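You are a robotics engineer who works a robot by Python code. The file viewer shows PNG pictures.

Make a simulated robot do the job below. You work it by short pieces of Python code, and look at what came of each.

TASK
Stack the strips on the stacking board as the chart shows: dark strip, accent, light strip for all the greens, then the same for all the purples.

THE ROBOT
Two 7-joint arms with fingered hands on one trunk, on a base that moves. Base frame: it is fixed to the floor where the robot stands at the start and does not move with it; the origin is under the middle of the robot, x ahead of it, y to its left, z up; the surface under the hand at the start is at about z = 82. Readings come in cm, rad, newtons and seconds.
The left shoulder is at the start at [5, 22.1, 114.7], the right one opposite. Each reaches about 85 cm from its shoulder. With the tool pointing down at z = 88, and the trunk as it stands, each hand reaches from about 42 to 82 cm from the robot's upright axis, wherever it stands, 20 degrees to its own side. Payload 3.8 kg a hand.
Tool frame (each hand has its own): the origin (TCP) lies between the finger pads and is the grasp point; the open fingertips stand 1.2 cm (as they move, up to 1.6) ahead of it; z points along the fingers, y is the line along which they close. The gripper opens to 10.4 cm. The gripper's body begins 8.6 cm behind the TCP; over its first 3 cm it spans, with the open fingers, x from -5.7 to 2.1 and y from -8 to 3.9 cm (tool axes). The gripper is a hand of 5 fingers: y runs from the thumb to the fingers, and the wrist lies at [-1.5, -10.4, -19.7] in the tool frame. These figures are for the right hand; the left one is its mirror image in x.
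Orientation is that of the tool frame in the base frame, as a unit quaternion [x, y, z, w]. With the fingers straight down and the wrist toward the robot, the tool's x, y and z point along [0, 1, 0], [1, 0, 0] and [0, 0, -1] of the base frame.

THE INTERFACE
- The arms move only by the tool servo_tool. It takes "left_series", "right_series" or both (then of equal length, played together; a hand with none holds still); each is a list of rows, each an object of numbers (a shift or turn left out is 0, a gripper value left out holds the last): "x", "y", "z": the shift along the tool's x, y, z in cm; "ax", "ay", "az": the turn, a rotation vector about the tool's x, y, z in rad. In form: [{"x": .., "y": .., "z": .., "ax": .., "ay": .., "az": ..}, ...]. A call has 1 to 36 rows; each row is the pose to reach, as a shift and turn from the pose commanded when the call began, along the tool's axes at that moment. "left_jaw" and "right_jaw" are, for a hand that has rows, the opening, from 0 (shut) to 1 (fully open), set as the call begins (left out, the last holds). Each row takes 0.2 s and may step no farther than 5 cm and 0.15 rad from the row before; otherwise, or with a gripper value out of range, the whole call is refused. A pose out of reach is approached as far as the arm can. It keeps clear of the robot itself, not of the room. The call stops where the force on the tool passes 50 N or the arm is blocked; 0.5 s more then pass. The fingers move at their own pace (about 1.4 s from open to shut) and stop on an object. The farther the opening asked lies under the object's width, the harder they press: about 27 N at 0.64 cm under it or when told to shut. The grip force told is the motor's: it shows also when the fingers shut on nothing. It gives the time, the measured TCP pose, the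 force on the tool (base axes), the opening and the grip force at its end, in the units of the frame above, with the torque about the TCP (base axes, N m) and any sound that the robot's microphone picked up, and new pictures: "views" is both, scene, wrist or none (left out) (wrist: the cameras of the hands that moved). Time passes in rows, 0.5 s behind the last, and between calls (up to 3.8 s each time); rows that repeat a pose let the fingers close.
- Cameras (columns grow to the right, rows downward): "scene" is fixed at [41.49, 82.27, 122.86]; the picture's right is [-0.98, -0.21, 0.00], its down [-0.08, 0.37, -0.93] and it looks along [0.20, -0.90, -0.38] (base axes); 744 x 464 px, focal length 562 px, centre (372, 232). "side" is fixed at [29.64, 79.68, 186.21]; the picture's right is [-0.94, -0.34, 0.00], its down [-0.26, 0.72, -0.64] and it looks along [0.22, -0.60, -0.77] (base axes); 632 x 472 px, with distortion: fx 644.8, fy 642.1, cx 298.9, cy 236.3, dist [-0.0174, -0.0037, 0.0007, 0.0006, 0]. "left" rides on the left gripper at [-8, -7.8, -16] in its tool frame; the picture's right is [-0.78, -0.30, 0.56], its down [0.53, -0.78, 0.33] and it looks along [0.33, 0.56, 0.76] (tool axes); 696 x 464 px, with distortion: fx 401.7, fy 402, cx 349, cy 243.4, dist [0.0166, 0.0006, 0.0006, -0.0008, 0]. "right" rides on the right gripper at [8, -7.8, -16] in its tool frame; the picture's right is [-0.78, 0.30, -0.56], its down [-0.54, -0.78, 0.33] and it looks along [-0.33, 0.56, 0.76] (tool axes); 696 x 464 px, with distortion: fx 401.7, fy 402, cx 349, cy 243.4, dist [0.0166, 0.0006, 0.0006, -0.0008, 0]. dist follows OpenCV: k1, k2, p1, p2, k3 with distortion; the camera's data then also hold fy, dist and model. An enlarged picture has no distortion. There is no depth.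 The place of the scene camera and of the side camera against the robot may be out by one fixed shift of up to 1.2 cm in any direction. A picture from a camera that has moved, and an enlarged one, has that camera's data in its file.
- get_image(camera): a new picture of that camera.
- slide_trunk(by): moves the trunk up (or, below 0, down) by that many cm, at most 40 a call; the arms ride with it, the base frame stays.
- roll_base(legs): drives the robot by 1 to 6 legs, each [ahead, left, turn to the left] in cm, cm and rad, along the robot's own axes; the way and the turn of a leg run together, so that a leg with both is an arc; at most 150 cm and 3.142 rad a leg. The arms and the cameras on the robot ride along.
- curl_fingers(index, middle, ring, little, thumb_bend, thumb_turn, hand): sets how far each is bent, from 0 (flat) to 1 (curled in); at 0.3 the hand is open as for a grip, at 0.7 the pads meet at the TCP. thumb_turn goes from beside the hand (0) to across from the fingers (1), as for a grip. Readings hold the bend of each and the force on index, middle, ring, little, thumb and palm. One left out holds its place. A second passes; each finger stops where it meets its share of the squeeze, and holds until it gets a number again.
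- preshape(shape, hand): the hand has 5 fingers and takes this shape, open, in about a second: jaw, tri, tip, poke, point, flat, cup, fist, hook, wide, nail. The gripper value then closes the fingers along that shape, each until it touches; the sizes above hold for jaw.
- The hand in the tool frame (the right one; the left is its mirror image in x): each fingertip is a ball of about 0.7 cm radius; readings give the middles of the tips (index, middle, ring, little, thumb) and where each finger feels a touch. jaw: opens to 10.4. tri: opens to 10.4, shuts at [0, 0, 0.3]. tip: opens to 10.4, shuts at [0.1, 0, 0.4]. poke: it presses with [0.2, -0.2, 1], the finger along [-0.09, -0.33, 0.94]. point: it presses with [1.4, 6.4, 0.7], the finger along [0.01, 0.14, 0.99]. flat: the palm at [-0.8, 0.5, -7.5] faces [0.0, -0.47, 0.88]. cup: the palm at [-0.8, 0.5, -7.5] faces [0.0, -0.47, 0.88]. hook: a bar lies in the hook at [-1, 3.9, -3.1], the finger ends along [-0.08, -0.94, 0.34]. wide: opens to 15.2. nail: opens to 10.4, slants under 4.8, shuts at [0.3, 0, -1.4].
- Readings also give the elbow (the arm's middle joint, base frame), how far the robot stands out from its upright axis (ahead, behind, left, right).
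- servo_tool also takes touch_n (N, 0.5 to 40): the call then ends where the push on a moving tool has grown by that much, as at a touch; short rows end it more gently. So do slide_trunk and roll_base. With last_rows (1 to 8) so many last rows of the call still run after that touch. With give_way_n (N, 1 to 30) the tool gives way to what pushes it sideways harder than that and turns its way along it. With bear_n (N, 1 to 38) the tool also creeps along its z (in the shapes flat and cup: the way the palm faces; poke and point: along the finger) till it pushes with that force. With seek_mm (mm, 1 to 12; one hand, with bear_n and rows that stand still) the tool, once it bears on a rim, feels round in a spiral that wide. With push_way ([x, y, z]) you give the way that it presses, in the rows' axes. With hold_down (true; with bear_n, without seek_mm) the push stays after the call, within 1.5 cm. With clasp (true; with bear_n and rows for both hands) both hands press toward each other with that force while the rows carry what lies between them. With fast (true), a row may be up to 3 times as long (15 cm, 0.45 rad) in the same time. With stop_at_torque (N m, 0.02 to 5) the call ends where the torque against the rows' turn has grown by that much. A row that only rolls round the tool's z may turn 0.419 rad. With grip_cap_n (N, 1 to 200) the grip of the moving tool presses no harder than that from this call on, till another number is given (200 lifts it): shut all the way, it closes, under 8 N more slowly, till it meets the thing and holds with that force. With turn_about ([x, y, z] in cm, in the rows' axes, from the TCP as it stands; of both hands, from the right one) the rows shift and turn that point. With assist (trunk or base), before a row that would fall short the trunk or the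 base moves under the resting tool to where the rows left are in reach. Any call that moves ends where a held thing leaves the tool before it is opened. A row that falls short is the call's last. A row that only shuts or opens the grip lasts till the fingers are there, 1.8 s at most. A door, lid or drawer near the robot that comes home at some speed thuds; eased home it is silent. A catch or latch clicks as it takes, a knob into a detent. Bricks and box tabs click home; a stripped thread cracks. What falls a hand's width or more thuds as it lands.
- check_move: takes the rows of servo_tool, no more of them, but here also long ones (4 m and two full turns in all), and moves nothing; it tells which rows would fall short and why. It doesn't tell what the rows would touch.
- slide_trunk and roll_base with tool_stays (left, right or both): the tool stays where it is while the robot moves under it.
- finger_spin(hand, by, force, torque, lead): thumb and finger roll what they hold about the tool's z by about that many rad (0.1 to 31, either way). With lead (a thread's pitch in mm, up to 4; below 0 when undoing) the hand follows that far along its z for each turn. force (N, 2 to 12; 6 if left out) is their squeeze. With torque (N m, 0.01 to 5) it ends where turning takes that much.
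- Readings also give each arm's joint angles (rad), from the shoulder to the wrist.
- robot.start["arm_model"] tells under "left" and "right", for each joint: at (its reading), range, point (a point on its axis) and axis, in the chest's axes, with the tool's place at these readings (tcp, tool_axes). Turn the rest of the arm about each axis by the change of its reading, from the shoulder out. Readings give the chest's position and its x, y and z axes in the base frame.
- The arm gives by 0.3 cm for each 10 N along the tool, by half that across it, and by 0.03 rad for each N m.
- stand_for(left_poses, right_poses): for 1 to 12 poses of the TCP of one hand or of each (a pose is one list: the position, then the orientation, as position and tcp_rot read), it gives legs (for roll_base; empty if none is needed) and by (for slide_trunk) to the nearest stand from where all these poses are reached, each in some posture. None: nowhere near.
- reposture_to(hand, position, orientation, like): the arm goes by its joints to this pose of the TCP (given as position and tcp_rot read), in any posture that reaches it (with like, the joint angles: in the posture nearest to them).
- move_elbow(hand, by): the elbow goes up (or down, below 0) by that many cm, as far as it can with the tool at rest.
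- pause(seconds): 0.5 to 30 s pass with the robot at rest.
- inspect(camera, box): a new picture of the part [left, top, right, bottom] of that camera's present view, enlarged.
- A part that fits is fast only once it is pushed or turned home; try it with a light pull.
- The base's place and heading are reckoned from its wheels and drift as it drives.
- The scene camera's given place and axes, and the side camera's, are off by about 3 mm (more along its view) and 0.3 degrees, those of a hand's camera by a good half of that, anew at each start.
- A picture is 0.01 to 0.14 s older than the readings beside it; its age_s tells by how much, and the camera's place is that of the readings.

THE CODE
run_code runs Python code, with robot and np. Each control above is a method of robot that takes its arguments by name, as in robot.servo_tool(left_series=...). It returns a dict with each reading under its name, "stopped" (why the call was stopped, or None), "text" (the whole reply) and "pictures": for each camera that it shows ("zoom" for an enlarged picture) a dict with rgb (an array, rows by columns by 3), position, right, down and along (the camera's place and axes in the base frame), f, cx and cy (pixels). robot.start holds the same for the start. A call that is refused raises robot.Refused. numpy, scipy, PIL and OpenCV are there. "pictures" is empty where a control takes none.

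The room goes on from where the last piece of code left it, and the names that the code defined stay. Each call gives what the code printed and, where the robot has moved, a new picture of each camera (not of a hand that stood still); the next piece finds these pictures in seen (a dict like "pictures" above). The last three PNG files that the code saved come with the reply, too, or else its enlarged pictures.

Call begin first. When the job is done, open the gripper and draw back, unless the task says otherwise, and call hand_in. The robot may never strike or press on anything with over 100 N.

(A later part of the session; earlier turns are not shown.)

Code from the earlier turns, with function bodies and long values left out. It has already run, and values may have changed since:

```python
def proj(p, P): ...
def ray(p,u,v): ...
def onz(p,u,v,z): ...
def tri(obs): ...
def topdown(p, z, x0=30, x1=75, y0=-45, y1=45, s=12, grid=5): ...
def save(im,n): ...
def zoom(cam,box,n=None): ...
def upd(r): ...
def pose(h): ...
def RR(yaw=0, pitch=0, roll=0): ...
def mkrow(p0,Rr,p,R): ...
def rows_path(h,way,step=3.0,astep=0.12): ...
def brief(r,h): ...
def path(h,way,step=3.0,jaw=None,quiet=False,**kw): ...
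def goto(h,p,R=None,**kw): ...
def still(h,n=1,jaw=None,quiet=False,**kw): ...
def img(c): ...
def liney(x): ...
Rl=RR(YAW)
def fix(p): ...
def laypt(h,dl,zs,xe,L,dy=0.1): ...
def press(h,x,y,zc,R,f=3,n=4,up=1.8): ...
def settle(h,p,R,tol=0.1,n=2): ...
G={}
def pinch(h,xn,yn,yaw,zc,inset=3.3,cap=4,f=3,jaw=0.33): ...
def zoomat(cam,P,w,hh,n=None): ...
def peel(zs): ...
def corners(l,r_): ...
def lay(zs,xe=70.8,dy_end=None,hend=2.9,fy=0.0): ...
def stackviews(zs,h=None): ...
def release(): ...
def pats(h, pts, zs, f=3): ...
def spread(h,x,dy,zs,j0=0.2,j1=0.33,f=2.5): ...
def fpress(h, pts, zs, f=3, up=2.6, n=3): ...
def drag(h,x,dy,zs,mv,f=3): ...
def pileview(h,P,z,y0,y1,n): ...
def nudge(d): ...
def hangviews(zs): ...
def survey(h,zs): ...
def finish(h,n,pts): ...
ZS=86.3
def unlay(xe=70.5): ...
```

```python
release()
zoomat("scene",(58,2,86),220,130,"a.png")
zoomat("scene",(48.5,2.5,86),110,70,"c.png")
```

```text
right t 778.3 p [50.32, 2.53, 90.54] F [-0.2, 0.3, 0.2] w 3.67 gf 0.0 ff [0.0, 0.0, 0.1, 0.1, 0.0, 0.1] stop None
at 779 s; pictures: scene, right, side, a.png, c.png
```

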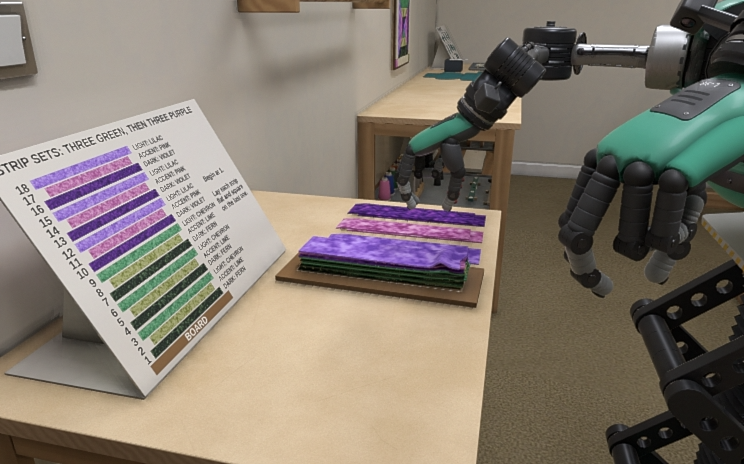

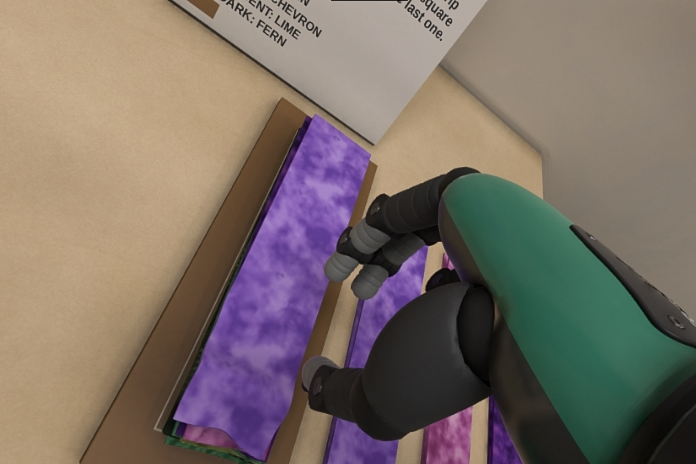

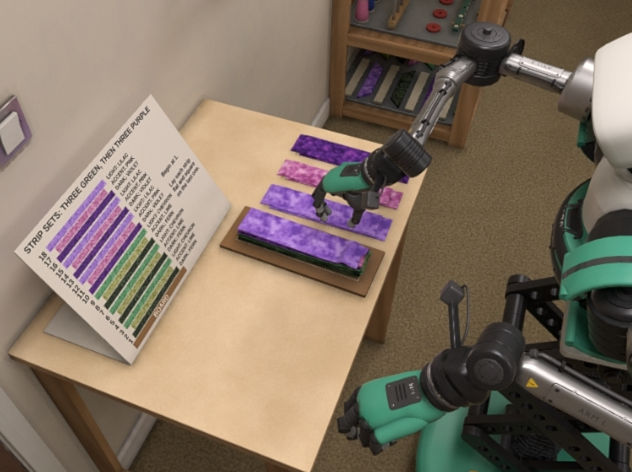

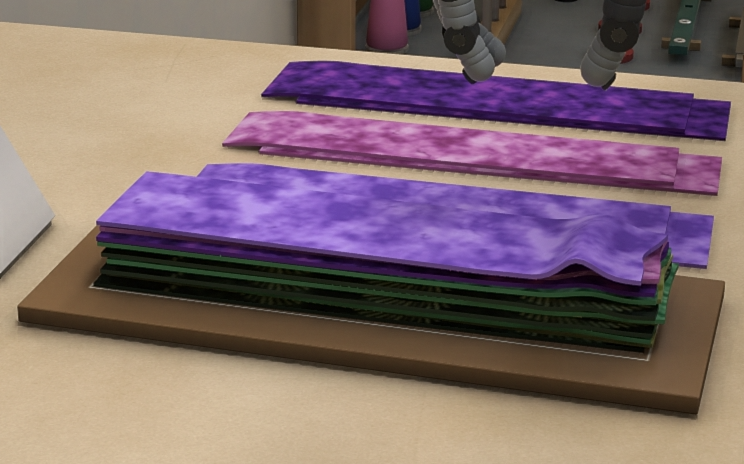

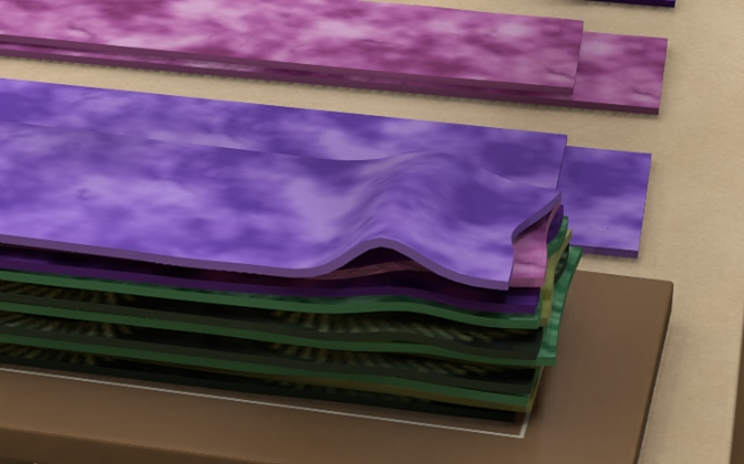

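```python
finish("right",12,((47.7,0.2),(47.4,-1.1),(47.5,1.6),(45.7,0.2)))
zc=pileview("right",(45,-22,103),82.5,-36,-2,"c.png")
```

```text
right t 784.1 p [41.8, 2.91, 87.28] F [0.7, 0.7, 1.0] w 9.94 gf 0.1 ff [0.1, 0.0, 0.0, 0.1, 0.1, 0.0] stop None
right t 788.5 p [41.79, 1.8, 86.88] F [-0.6, -0.5, 2.3] w 10.16 gf 0.0 ff [0.0, 0.0, 0.1, 0.1, 0.0, 0.1] stop None
right t 793.0 p [41.68, 4.37, 87.13] F [-0.2, -1.0, 2.3] w 10.19 gf 0.0 ff [0.0, 0.0, 0.0, 0.0, 0.1, 0.0] stop None
right t 797.3 p [40.05, 3.19, 87.0] F [-0.8, 0.1, 2.4] w 10.16 gf 0.1 ff [0.0, 0.1, 0.1, 0.1, 0.1, 0.0] stop None
at 804 s; pictures: scene, right, side, b.png, a.png, c.png
```

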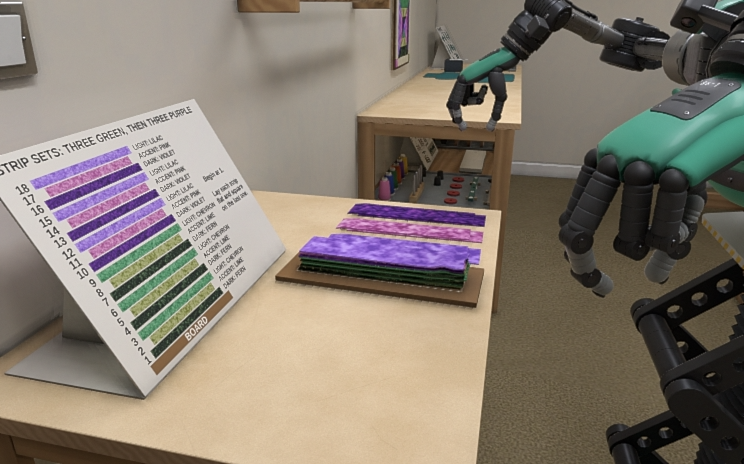

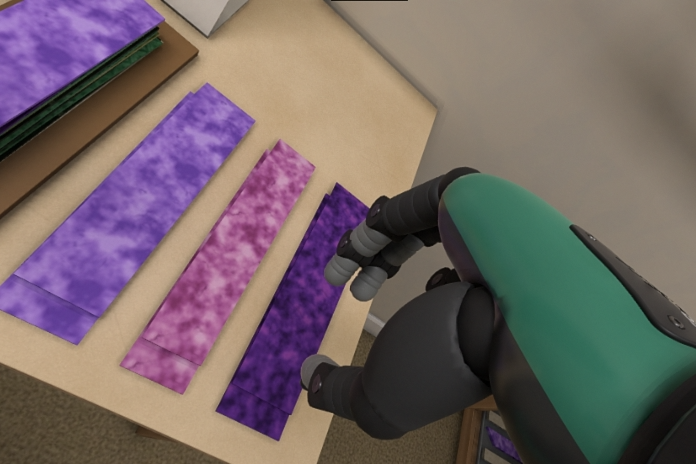

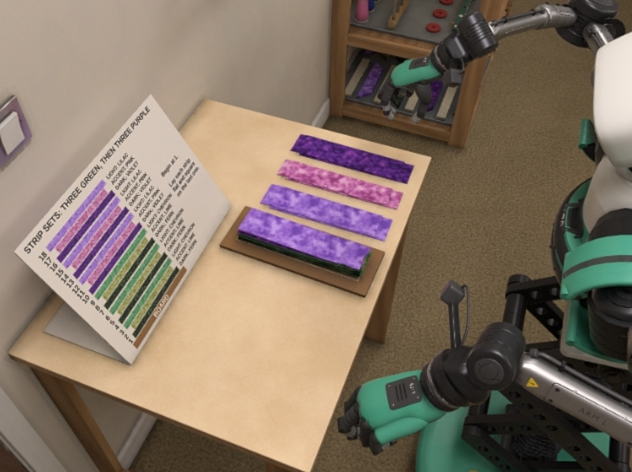

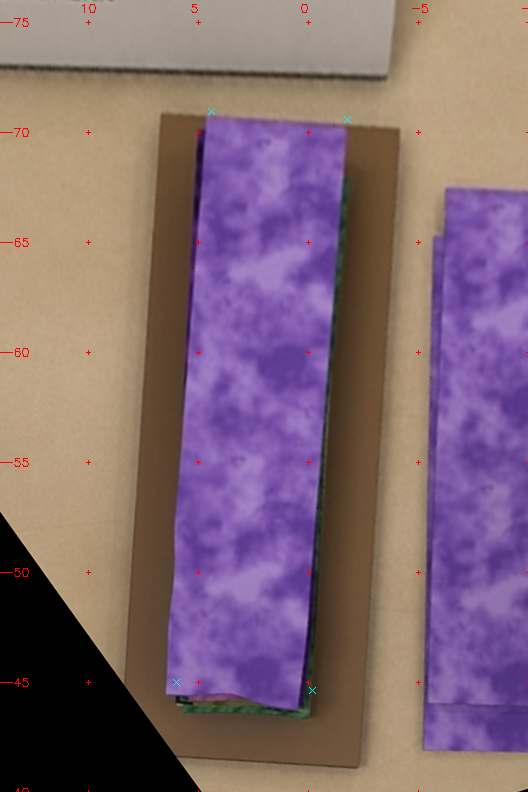

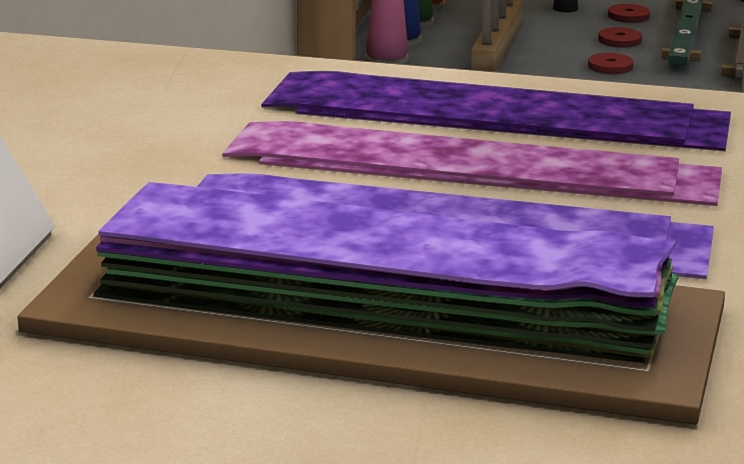

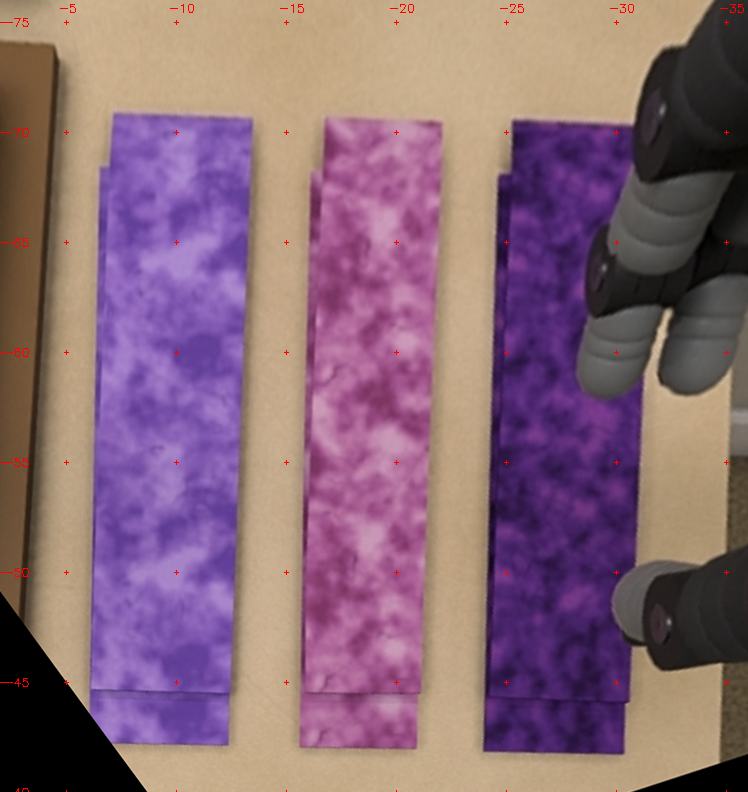

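```python
pinch("right",44.15,-27.45,-2.2,83.63,inset=3.2,cap=3)
zoomat("scene",(52,-28,86),160,100,"a.png")
```

```text
right t 809.3 p [47.06, -27.46, 83.56] F [-0.1, -0.4, 4.5] w 3.19 gf 0.0 ff [0.0, 0.0, 0.0, 0.1, 0.0, 0.1] stop None
right t 811.7 p [47.28, -27.66, 83.74] F [0.1, -0.4, 3.6] w 0.01 gf 3.1 ff [0.0, 0.0, 0.1, 0.1, 0.0, 0.0] stop None
inset 3.14 dy -0.09 [[0.85, 0.31, 0.4], [-0.77, 0.48, 0.5], [-2.49, -0.68, -6.0], [-3.72, -0.68, -6.55], [-0.12, -1.51, 0.38]]
right t 813.8 p [47.6, -27.61, 87.64] F [-0.5, -0.8, -0.6] w 0.01 gf 3.0 ff [0.0, 0.0, 0.0, 0.0, 0.1, 0.0] stop None
at 814 s; pictures: scene, right, side, a.png
```

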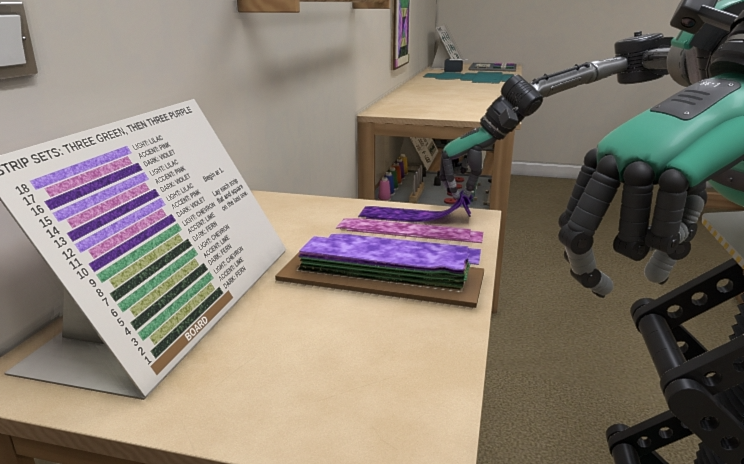

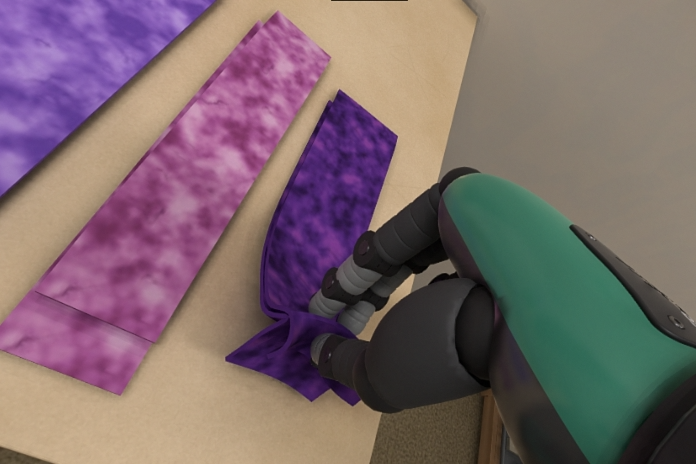

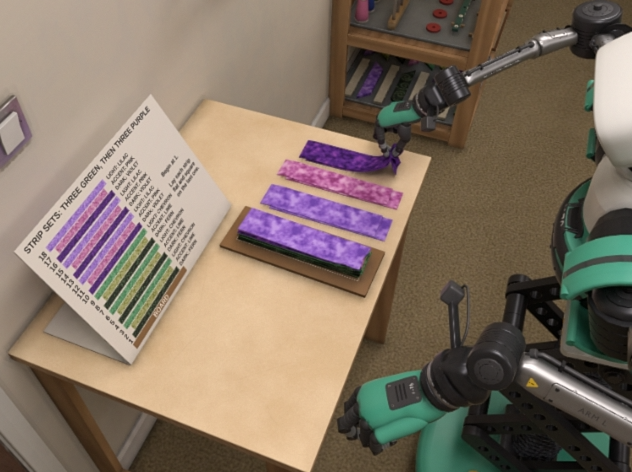

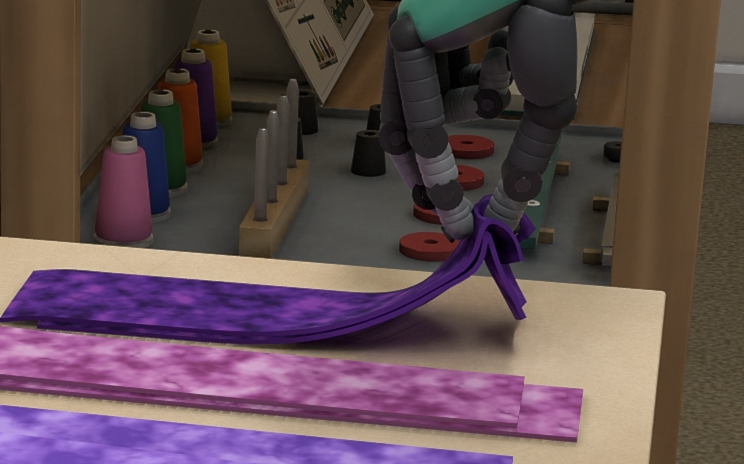

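```python
nudge((-0.8,0,0.2))
nudge((0.7,0,-1.6))
zoomat("scene",(50,-28,85),130,82,"b.png")
release()
zoomat("scene",(50,-28,85),130,82,"a.png")
```

```text
right t 815.3 p [46.75, -27.5, 87.77] F [0.0, -0.7, 0.2] w 0.01 gf 2.7 ff [0.0, 0.0, 0.0, 0.1, 0.0, 0.0] stop None
right t 817.6 p [47.59, -27.37, 86.2] F [0.0, 0.4, -0.1] w 0.01 gf 3.2 ff [0.0, 0.0, 0.0, 0.0, 0.1, 0.0] stop None
right t 819.5 p [47.61, -27.38, 86.19] F [0.3, -0.6, 0.0] w 3.58 gf 0.0 ff [0.1, 0.0, 0.0, 0.0, 0.0, 0.0] stop None
at 821 s; pictures: scene, right, side, b.png, a.png
```

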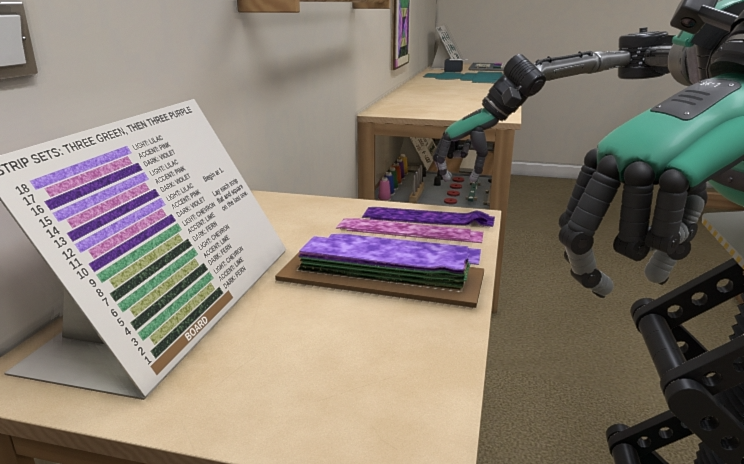

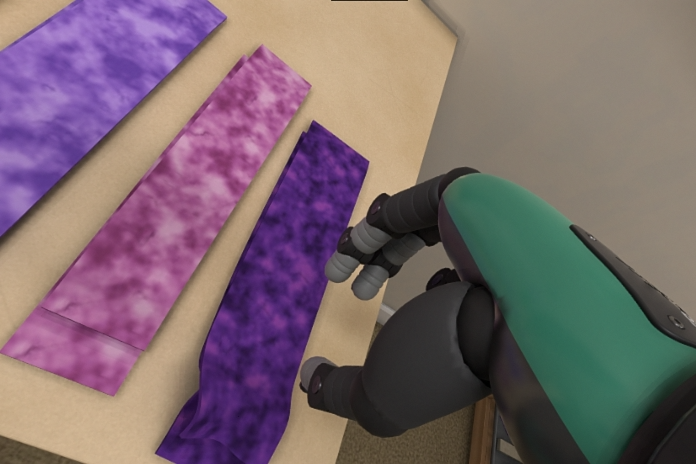

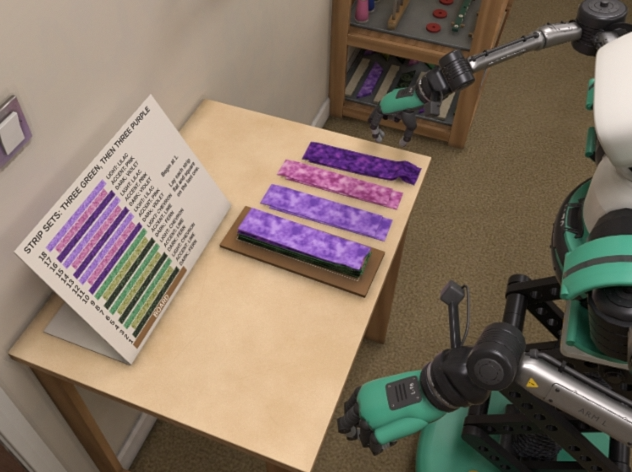

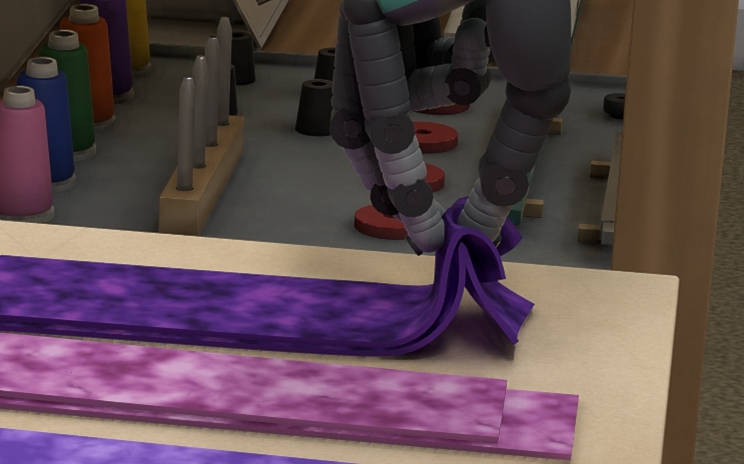

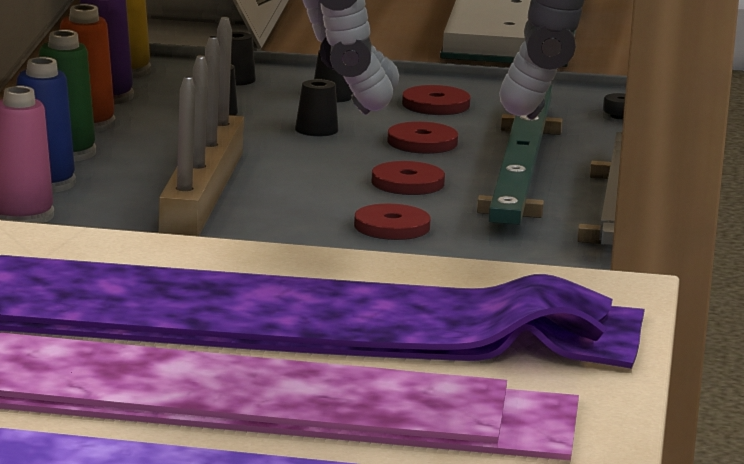

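```python
zc=pileview("right",(44,-29,101),82.5,-38,-12,"c.png")
save(topdown(zc,82.5,36,76,-38,-12,s=20),"c.png")
```

```text
at 822 s; pictures: scene, right, side, c.png
```

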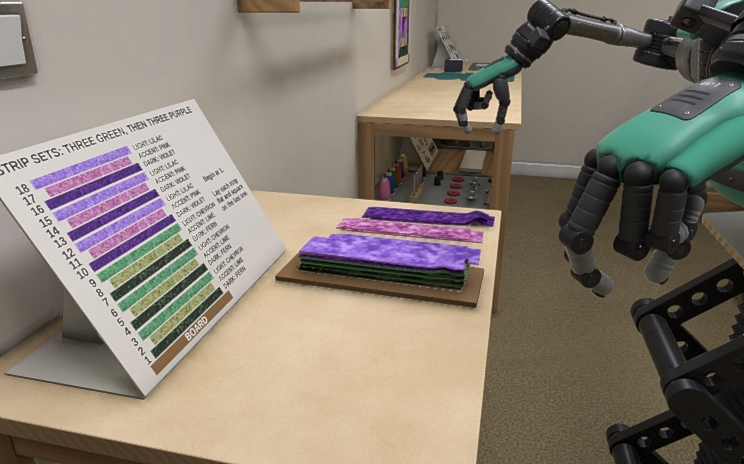

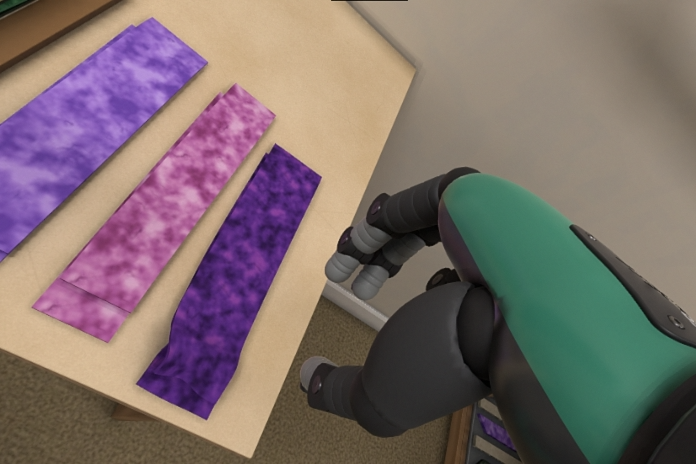

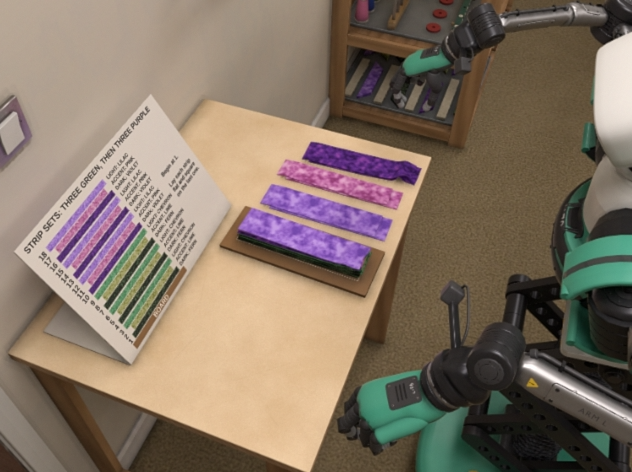

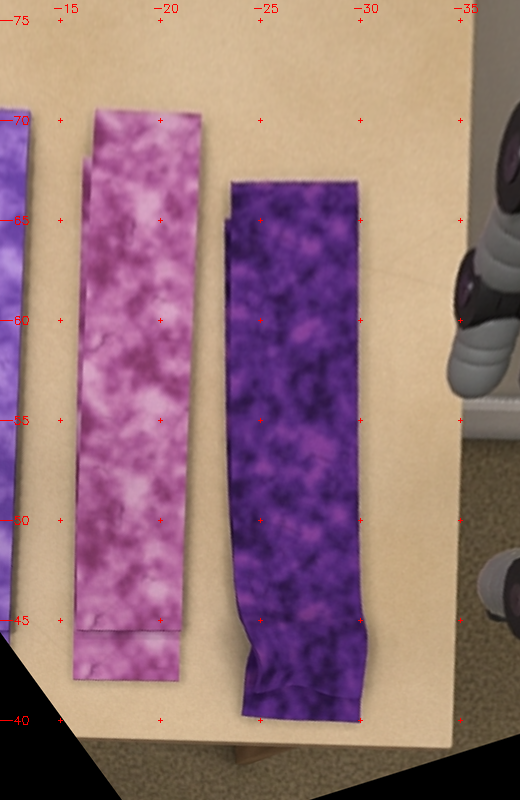

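```python
def tipdrag(h,x,y,ztop,mv,f=2.5,pitch=12,yaw=0,n0=4):
    # index and middle tips (open tri hand, pitched so that the thumb is clear) press at x,y and move by mv
    R=RR(yaw,pitch); c=np.array([x,y,ztop+0.75])-R.apply([0,5.85,0.37])
    goto(h,c+[0,0,6],R,jaw=1.0,quiet=True); still(h,1,jaw=1.0,quiet=True)
    path(h,[(c+[0,0,2.0],R,1.5),(c+[0,0,0.3],R,0.4)],quiet=True)
    dn=[float(v) for v in R.inv().apply([0,0,-1])]
    r=still(h,n0,bear_n=f)
    if np.linalg.norm(mv)>0:
        p,Rm=pose(h); n=max(2,int(np.linalg.norm(mv)/0.25))
        rows=[mkrow(p,Rm,p+np.array([mv[0],mv[1],0])*i/n,Rm) for i in range(1,n+1)]
        r=upd(robot.servo_tool(**{h+"_series":rows},bear_n=f)); brief(r,h)
    p,Rm=pose(h); print("tips",p+Rm.apply(np.array(r[h+"_fingertips"])[[0,1,4]]))
    goto(h,p+[0,0,4],R,step=1,quiet=True)
tipdrag("right",62.5,-26.7,82.5,(3.0,-0.3))
zoomat("scene",(55,-27,84),190,110,"a.png")
```

```text
right t 827.6 p [56.73, -26.79, 84.87] F [0.4, 0.3, 0.1] w 9.84 gf 0.0 ff [0.0, 0.1, 0.0, 0.0, 0.0, 0.0] stop None
right t 830.4 p [59.78, -26.89, 84.83] F [-1.6, 1.3, 4.3] w 9.84 gf 0.0 ff [0.1, 0.0, 0.0, 0.0, 0.0, 0.0] stop None
tips [[ 65.37 -26.03  83.4 ]
 [ 65.42 -27.69  83.17]
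 [ 53.87 -26.89  85.99]]
at 832 s; pictures: scene, right, side, a.png
```

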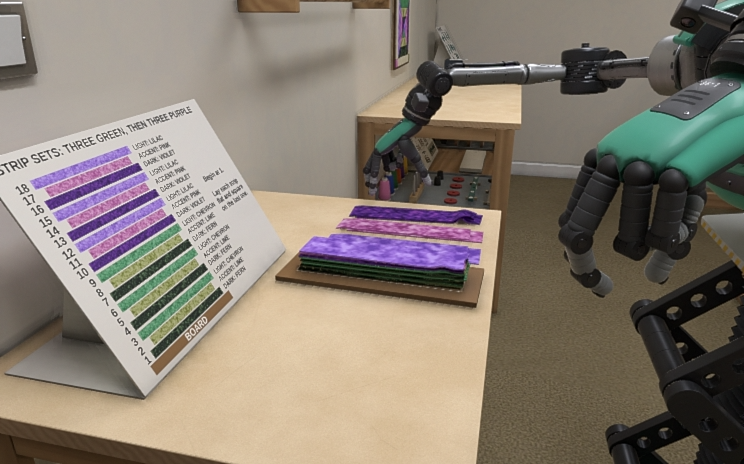

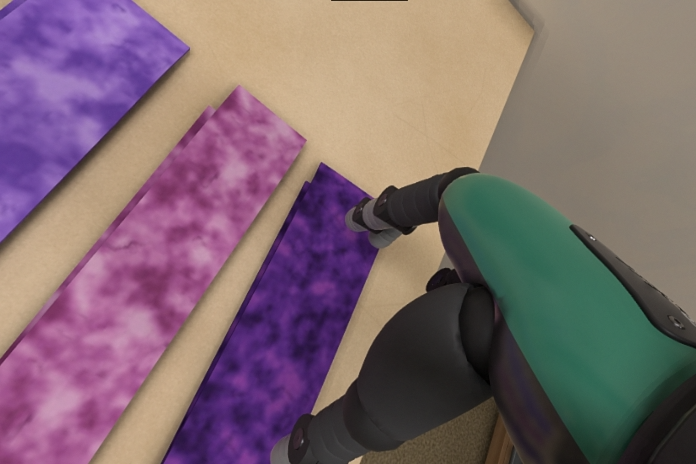

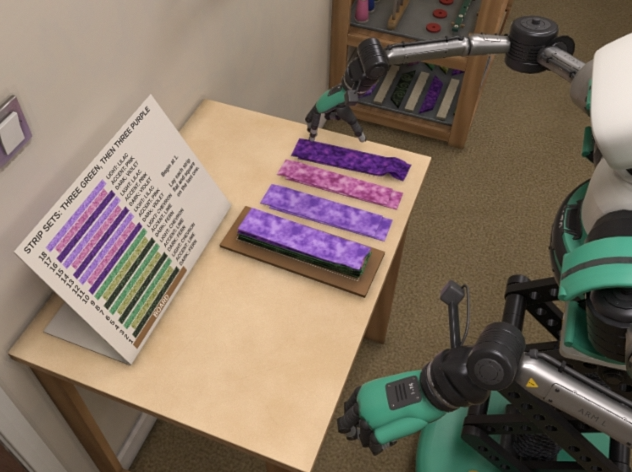

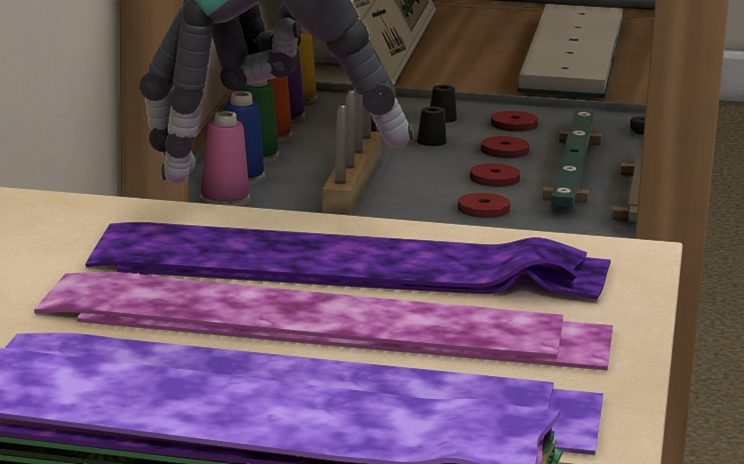

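```python
def presspts(h,pts,ztop,up=3.0):
    return fpress(h,[(x,y-liney(x)) for x,y in pts],ztop,up=up,n=4)
presspts("right",[(47.2,-27.1),(46.8,-25.6),(46.8,-28.6),(45.2,-26.2),(45.2,-28.0)],82.5)
zoomat("scene",(50,-27,84),130,82,"a.png")
zc=pileview("right",(45,-29,101),82.5,-38,-12,"c.png")
```

```text
right t 837.0 p [41.39, -26.81, 83.5] F [0.0, -0.1, 1.5] w 9.8 gf 0.1 ff [0.0, 0.0, 0.0, 0.0, 0.0, 0.1] stop None
right t 841.2 p [41.26, -25.23, 83.46] F [-1.4, 0.1, 2.0] w 9.81 gf 0.1 ff [0.1, 0.0, 0.0, 0.0, 0.1, 0.0] stop None
right t 845.4 p [41.06, -28.16, 83.51] F [0.1, -0.3, 2.0] w 9.82 gf 0.0 ff [0.0, 0.1, 0.1, 0.0, 0.0, 0.0] stop None
right t 849.7 p [39.47, -25.82, 83.42] F [-0.2, 0.8, 2.2] w 9.81 gf 0.0 ff [0.1, 0.0, 0.0, 0.0, 0.0, 0.1] stop None
right t 853.9 p [39.45, -27.74, 83.66] F [0.0, 0.2, 0.3] w 9.82 gf 0.1 ff [0.0, 0.0, 0.0, 0.0, 0.0, 0.0] stop None
at 857 s; pictures: scene, right, side, a.png, c.png
```

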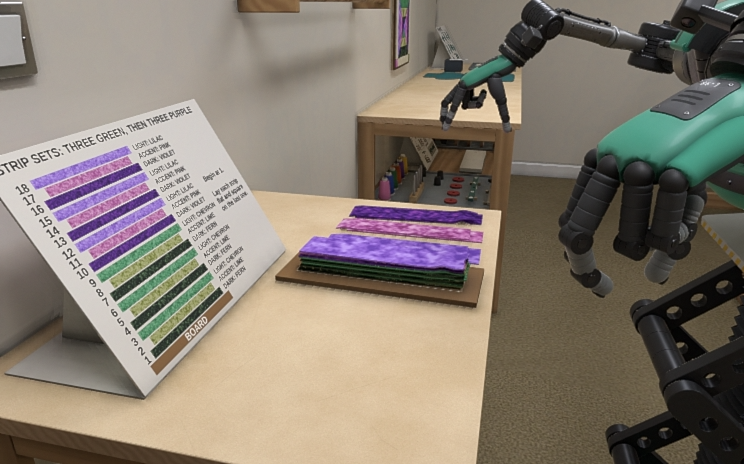

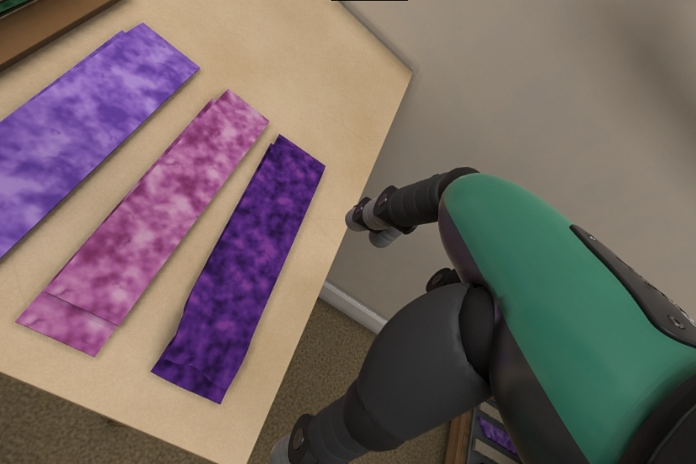

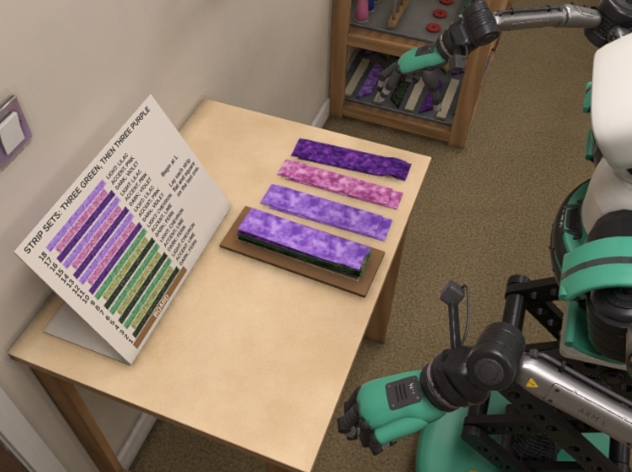

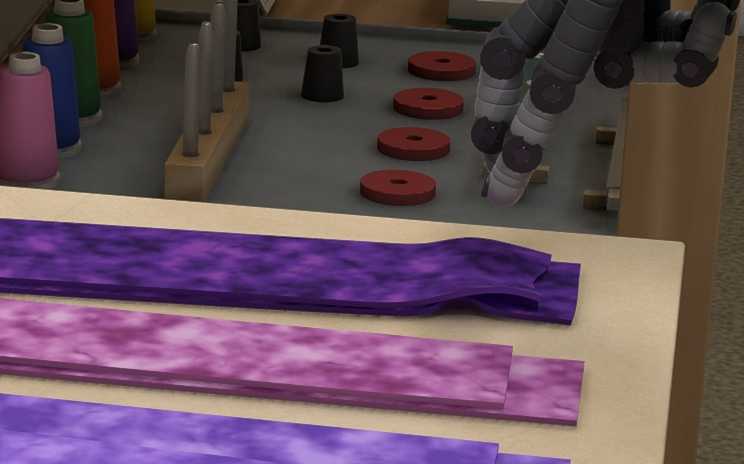

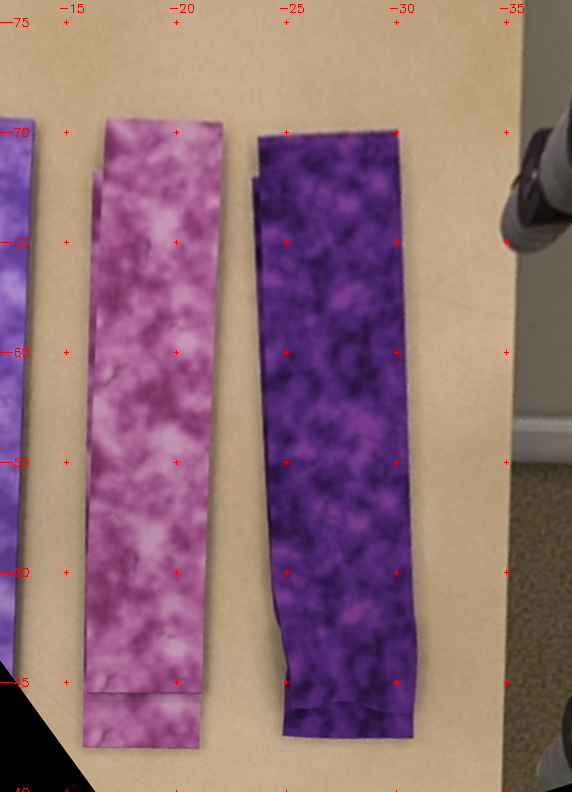

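```python
tipdrag("right",69.25,-26.9,82.3,(4.5,0.0),f=2,yaw=2)
zoomat("scene",(57,-27,84),200,110,"a.png")
zc=pileview("right",(45,-29,101),82.5,-38,-12,"c.png")
```

```text
right t 862.4 p [63.39, -26.94, 84.88] F [-0.2, 0.1, -0.5] w 9.82 gf 0.0 ff [0.0, 0.0, 0.0, 0.1, 0.0, 0.0] stop None
right t 866.4 p [67.82, -26.91, 84.48] F [-1.0, 0.7, 2.5] w 9.76 gf 0.0 ff [0.0, 0.0, 0.0, 0.1, 0.1, 0.1] stop None
tips [[ 73.36 -25.83  83.02]
 [ 73.56 -27.64  82.94]
 [ 61.92 -27.15  85.67]]
at 870 s; pictures: scene, right, side, a.png, c.png
```

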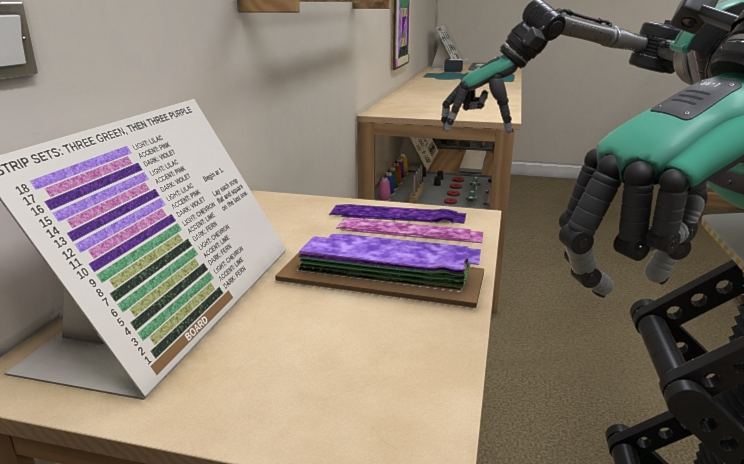

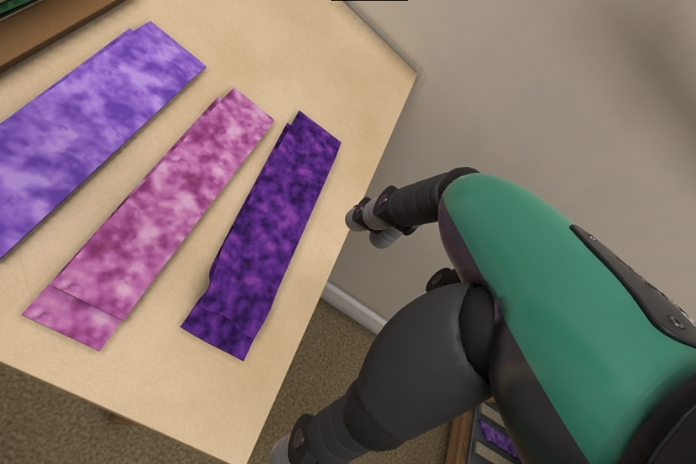

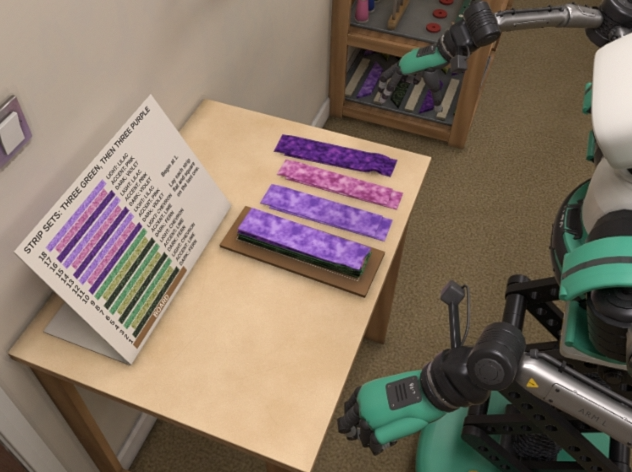

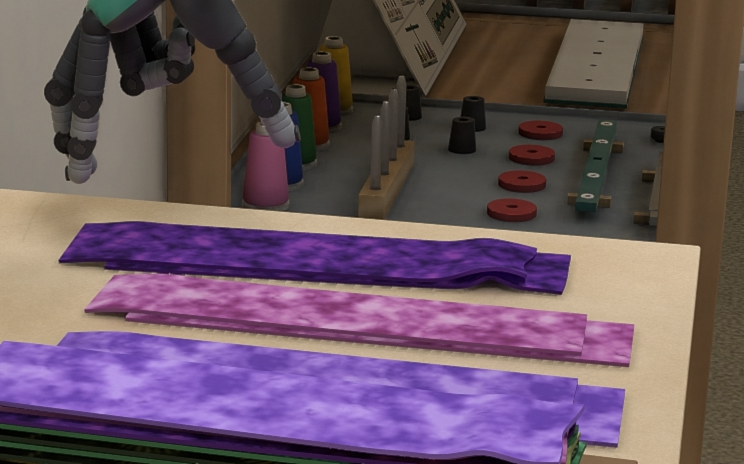

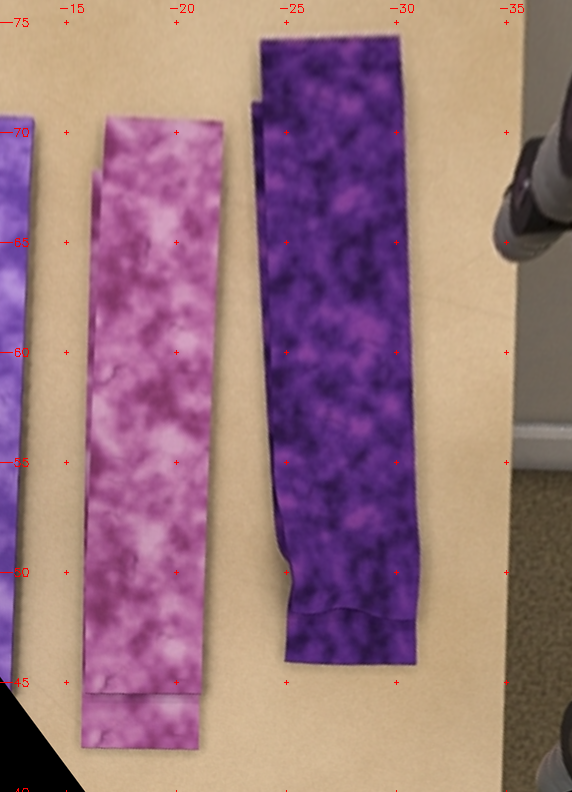

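```python
tipdrag("right",46.8,-27.9,82.3,(-4.5,0.0),f=2,pitch=3,yaw=2,n0=6)
zc=pileview("right",(45,-29,101),82.5,-38,-12,"c.png")
zoomat("scene",(57,-27,84),200,110,"a.png")
p0,Rr=pose("right")
print(robot.check_move(right_series=[mkrow(p0,Rr,(74,-27,84.6),RR(2,12))])["text"][:200])
```

```text
right t 875.4 p [40.89, -28.4, 83.75] F [-0.5, 0.1, 0.8] w 9.84 gf 0.0 ff [0.0, 0.1, 0.1, 0.0, 0.0, 0.1] stop None
right t 879.5 p [36.26, -28.38, 83.71] F [1.0, 0.7, 2.3] w 9.84 gf 0.0 ff [0.0, 0.0, 0.0, 0.0, 0.0, 0.1] stop None
tips [[ 41.96 -27.3   83.13]
 [ 42.22 -29.09  82.95]
 [ 30.25 -28.62  83.98]]
right hand would fall short: row 1 (row 1: the arm is stretched; short by 1.8 cm and 0.017 rad; the last pose is in reach with the trunk moved by -15.0 cm; with assist the robot looks for a place from
at 883 s; pictures: scene, side, c.png, a.png
```

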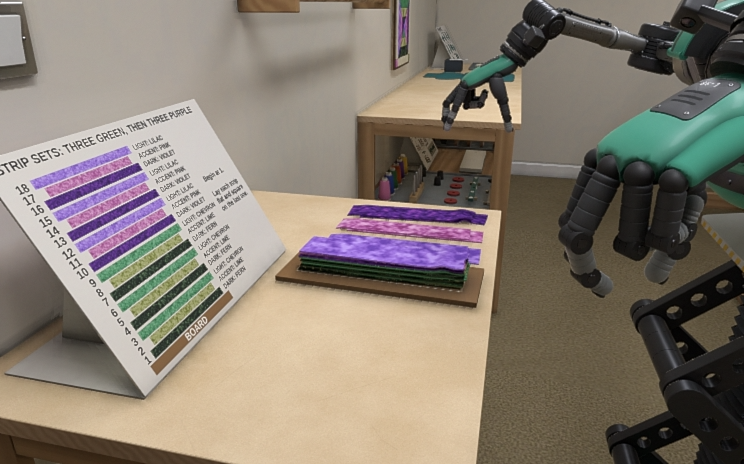

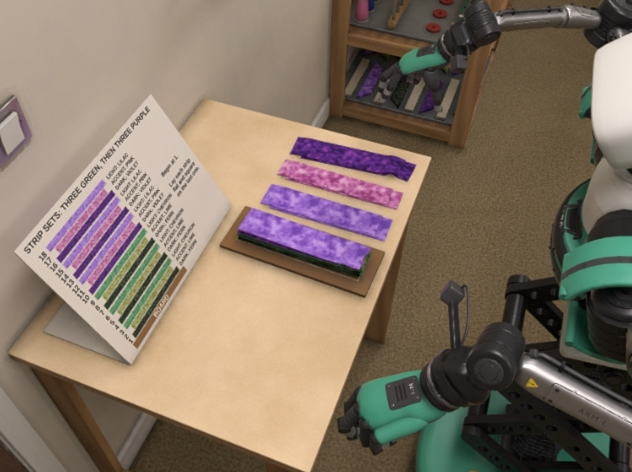

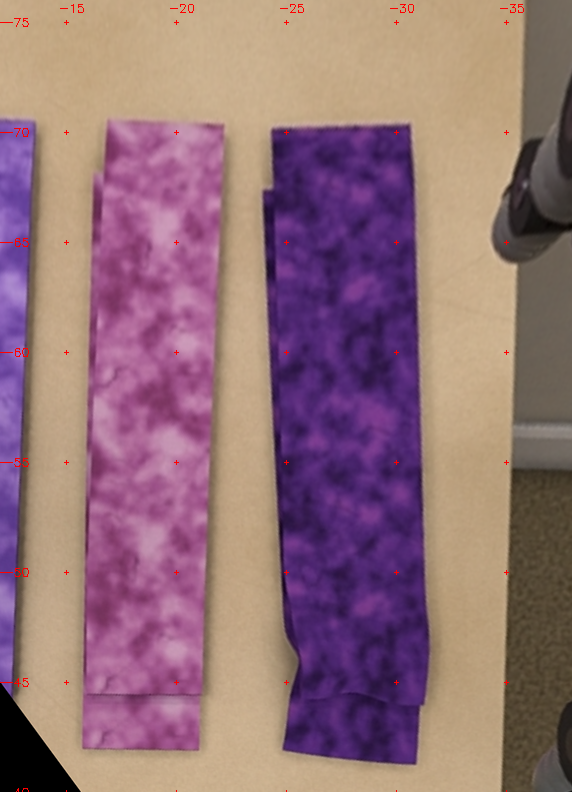

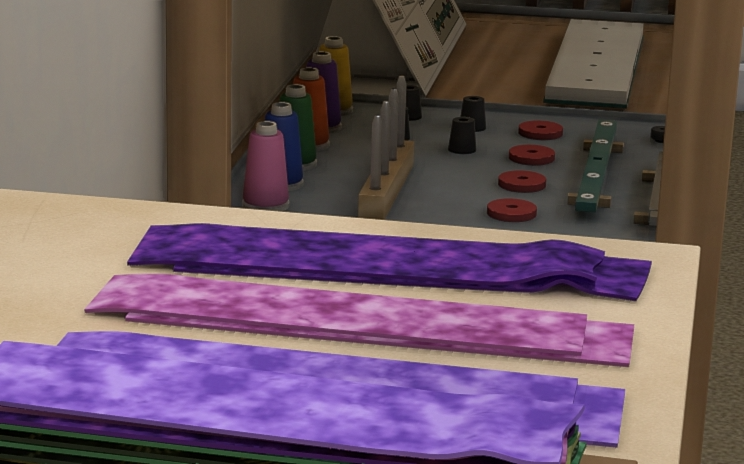

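```python
Rd=RR(2,12); cR=np.array([69.4,-27.5,83.05])-Rd.apply([0,5.85,0.37])
goto("right",cR+[0,0,8],Rd)
Rh=RR(-55,6); cL=np.array([42.3,-27.8,83.05])-Rh.apply([0,5.85,0.37]); print(cL)
way=[((38,20,106),RR(-10)),((38,-5,103),RR(-45)),(cL+[0,0,10],Rh),(cL+[0,0,1],Rh)]
rows=rows_path("left",way,step=4); print(len(rows)); print(robot.check_move(left_series=rows)["text"][:500])
```

```text
right t 884.6 p [63.53, -27.74, 92.71] F [-0.2, 0.1, -0.2] w 9.84 gf 0.0 ff [0.1, 0.0, 0.1, 0.0, 0.0, 0.0] stop None
[ 38.99 -23.07  84.03]
23
left hand would fall short: row 3, 4, 5, 6 (row 3: joint 4 at its end (1 is at the shoulder); short by 1.2 cm and 0.035 rad; another posture of the arm reaches the last pose; with assist the robot looks for a place from which the rows are in reach)
left fingertips at the last pose, as now bent (base frame): [[39.9, -25.4, 84.4], [41.3, -24.4, 84.5], [41.2, -21.5, 90.7], [42.1, -20.8, 91.2], [37.8, -20.9, 85.0]]
at 885 s; pictures: scene, right, side
```

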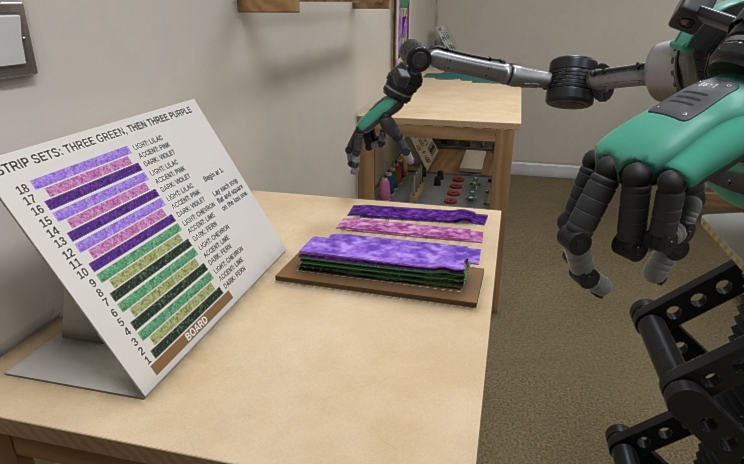

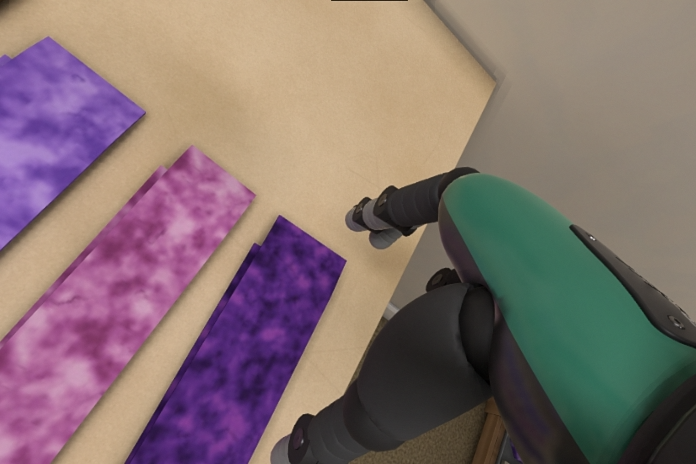

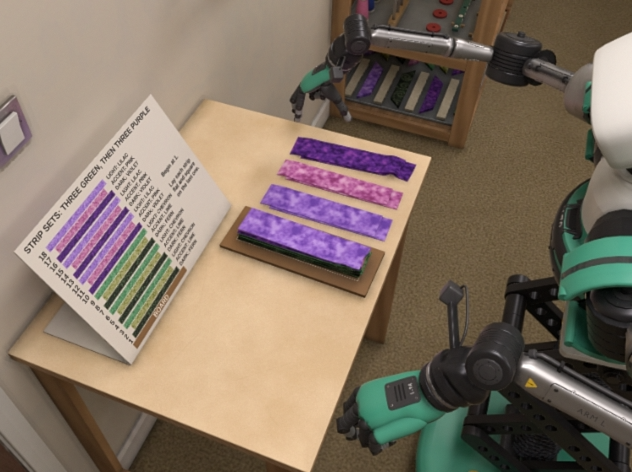

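```python
cL=np.array([42.4,-27.8,83.05])-Rh.apply([0,5.85,0.37])
way=[((44,34,104),RR(5)),((45,12,103),RR(-20)),((42,-8,101),RR(-45)),(cL+[0,0,10],Rh)]
rows=rows_path("left",way,step=4); t=robot.check_move(left_series=rows)["text"]; print(t[:300])
if t.startswith("every"):
    path("left",way,step=4,jaw=1.0)
    r=goto("left",cL+[0,0,2.5],Rh,step=1.5)
    p,Rm=pose("left"); print(p+Rm.apply(np.array(r["left_fingertips"])), r["left_elbow"])
```

```text
every row is in reach
left fingertips at the last pose, as now bent (base frame): [[40.0, -25.4, 93.4], [41.4, -24.4, 93.5], [41.3, -21.5, 99.7], [42.2, -20.8, 100.2], [37.9, -21.0, 94.0]]
left t 889.4 p [39.31, -23.01, 94.05] F [-0.3, -0.3, 0.0] w 9.66 gf 0.0 ff [0.1, 0.0, 0.0, 0.1, 0.1, 0.1] stop None
left t 891.1 p [38.99, -23.08, 86.6] F [0.4, 0.0, -0.2] w 9.66 gf 0.0 ff [0.0, 0.0, 0.0, 0.0, 0.1, 0.0] stop None
[[ 41.58 -28.32  85.76]
 [ 43.02 -27.39  85.52]
 [ 40.91 -21.57  92.3 ]
 [ 41.91 -20.87  92.75]
 [ 35.66 -18.26  87.14]] [32.79, 17.51, 107.73]
at 891 s; pictures: scene, left, side
```

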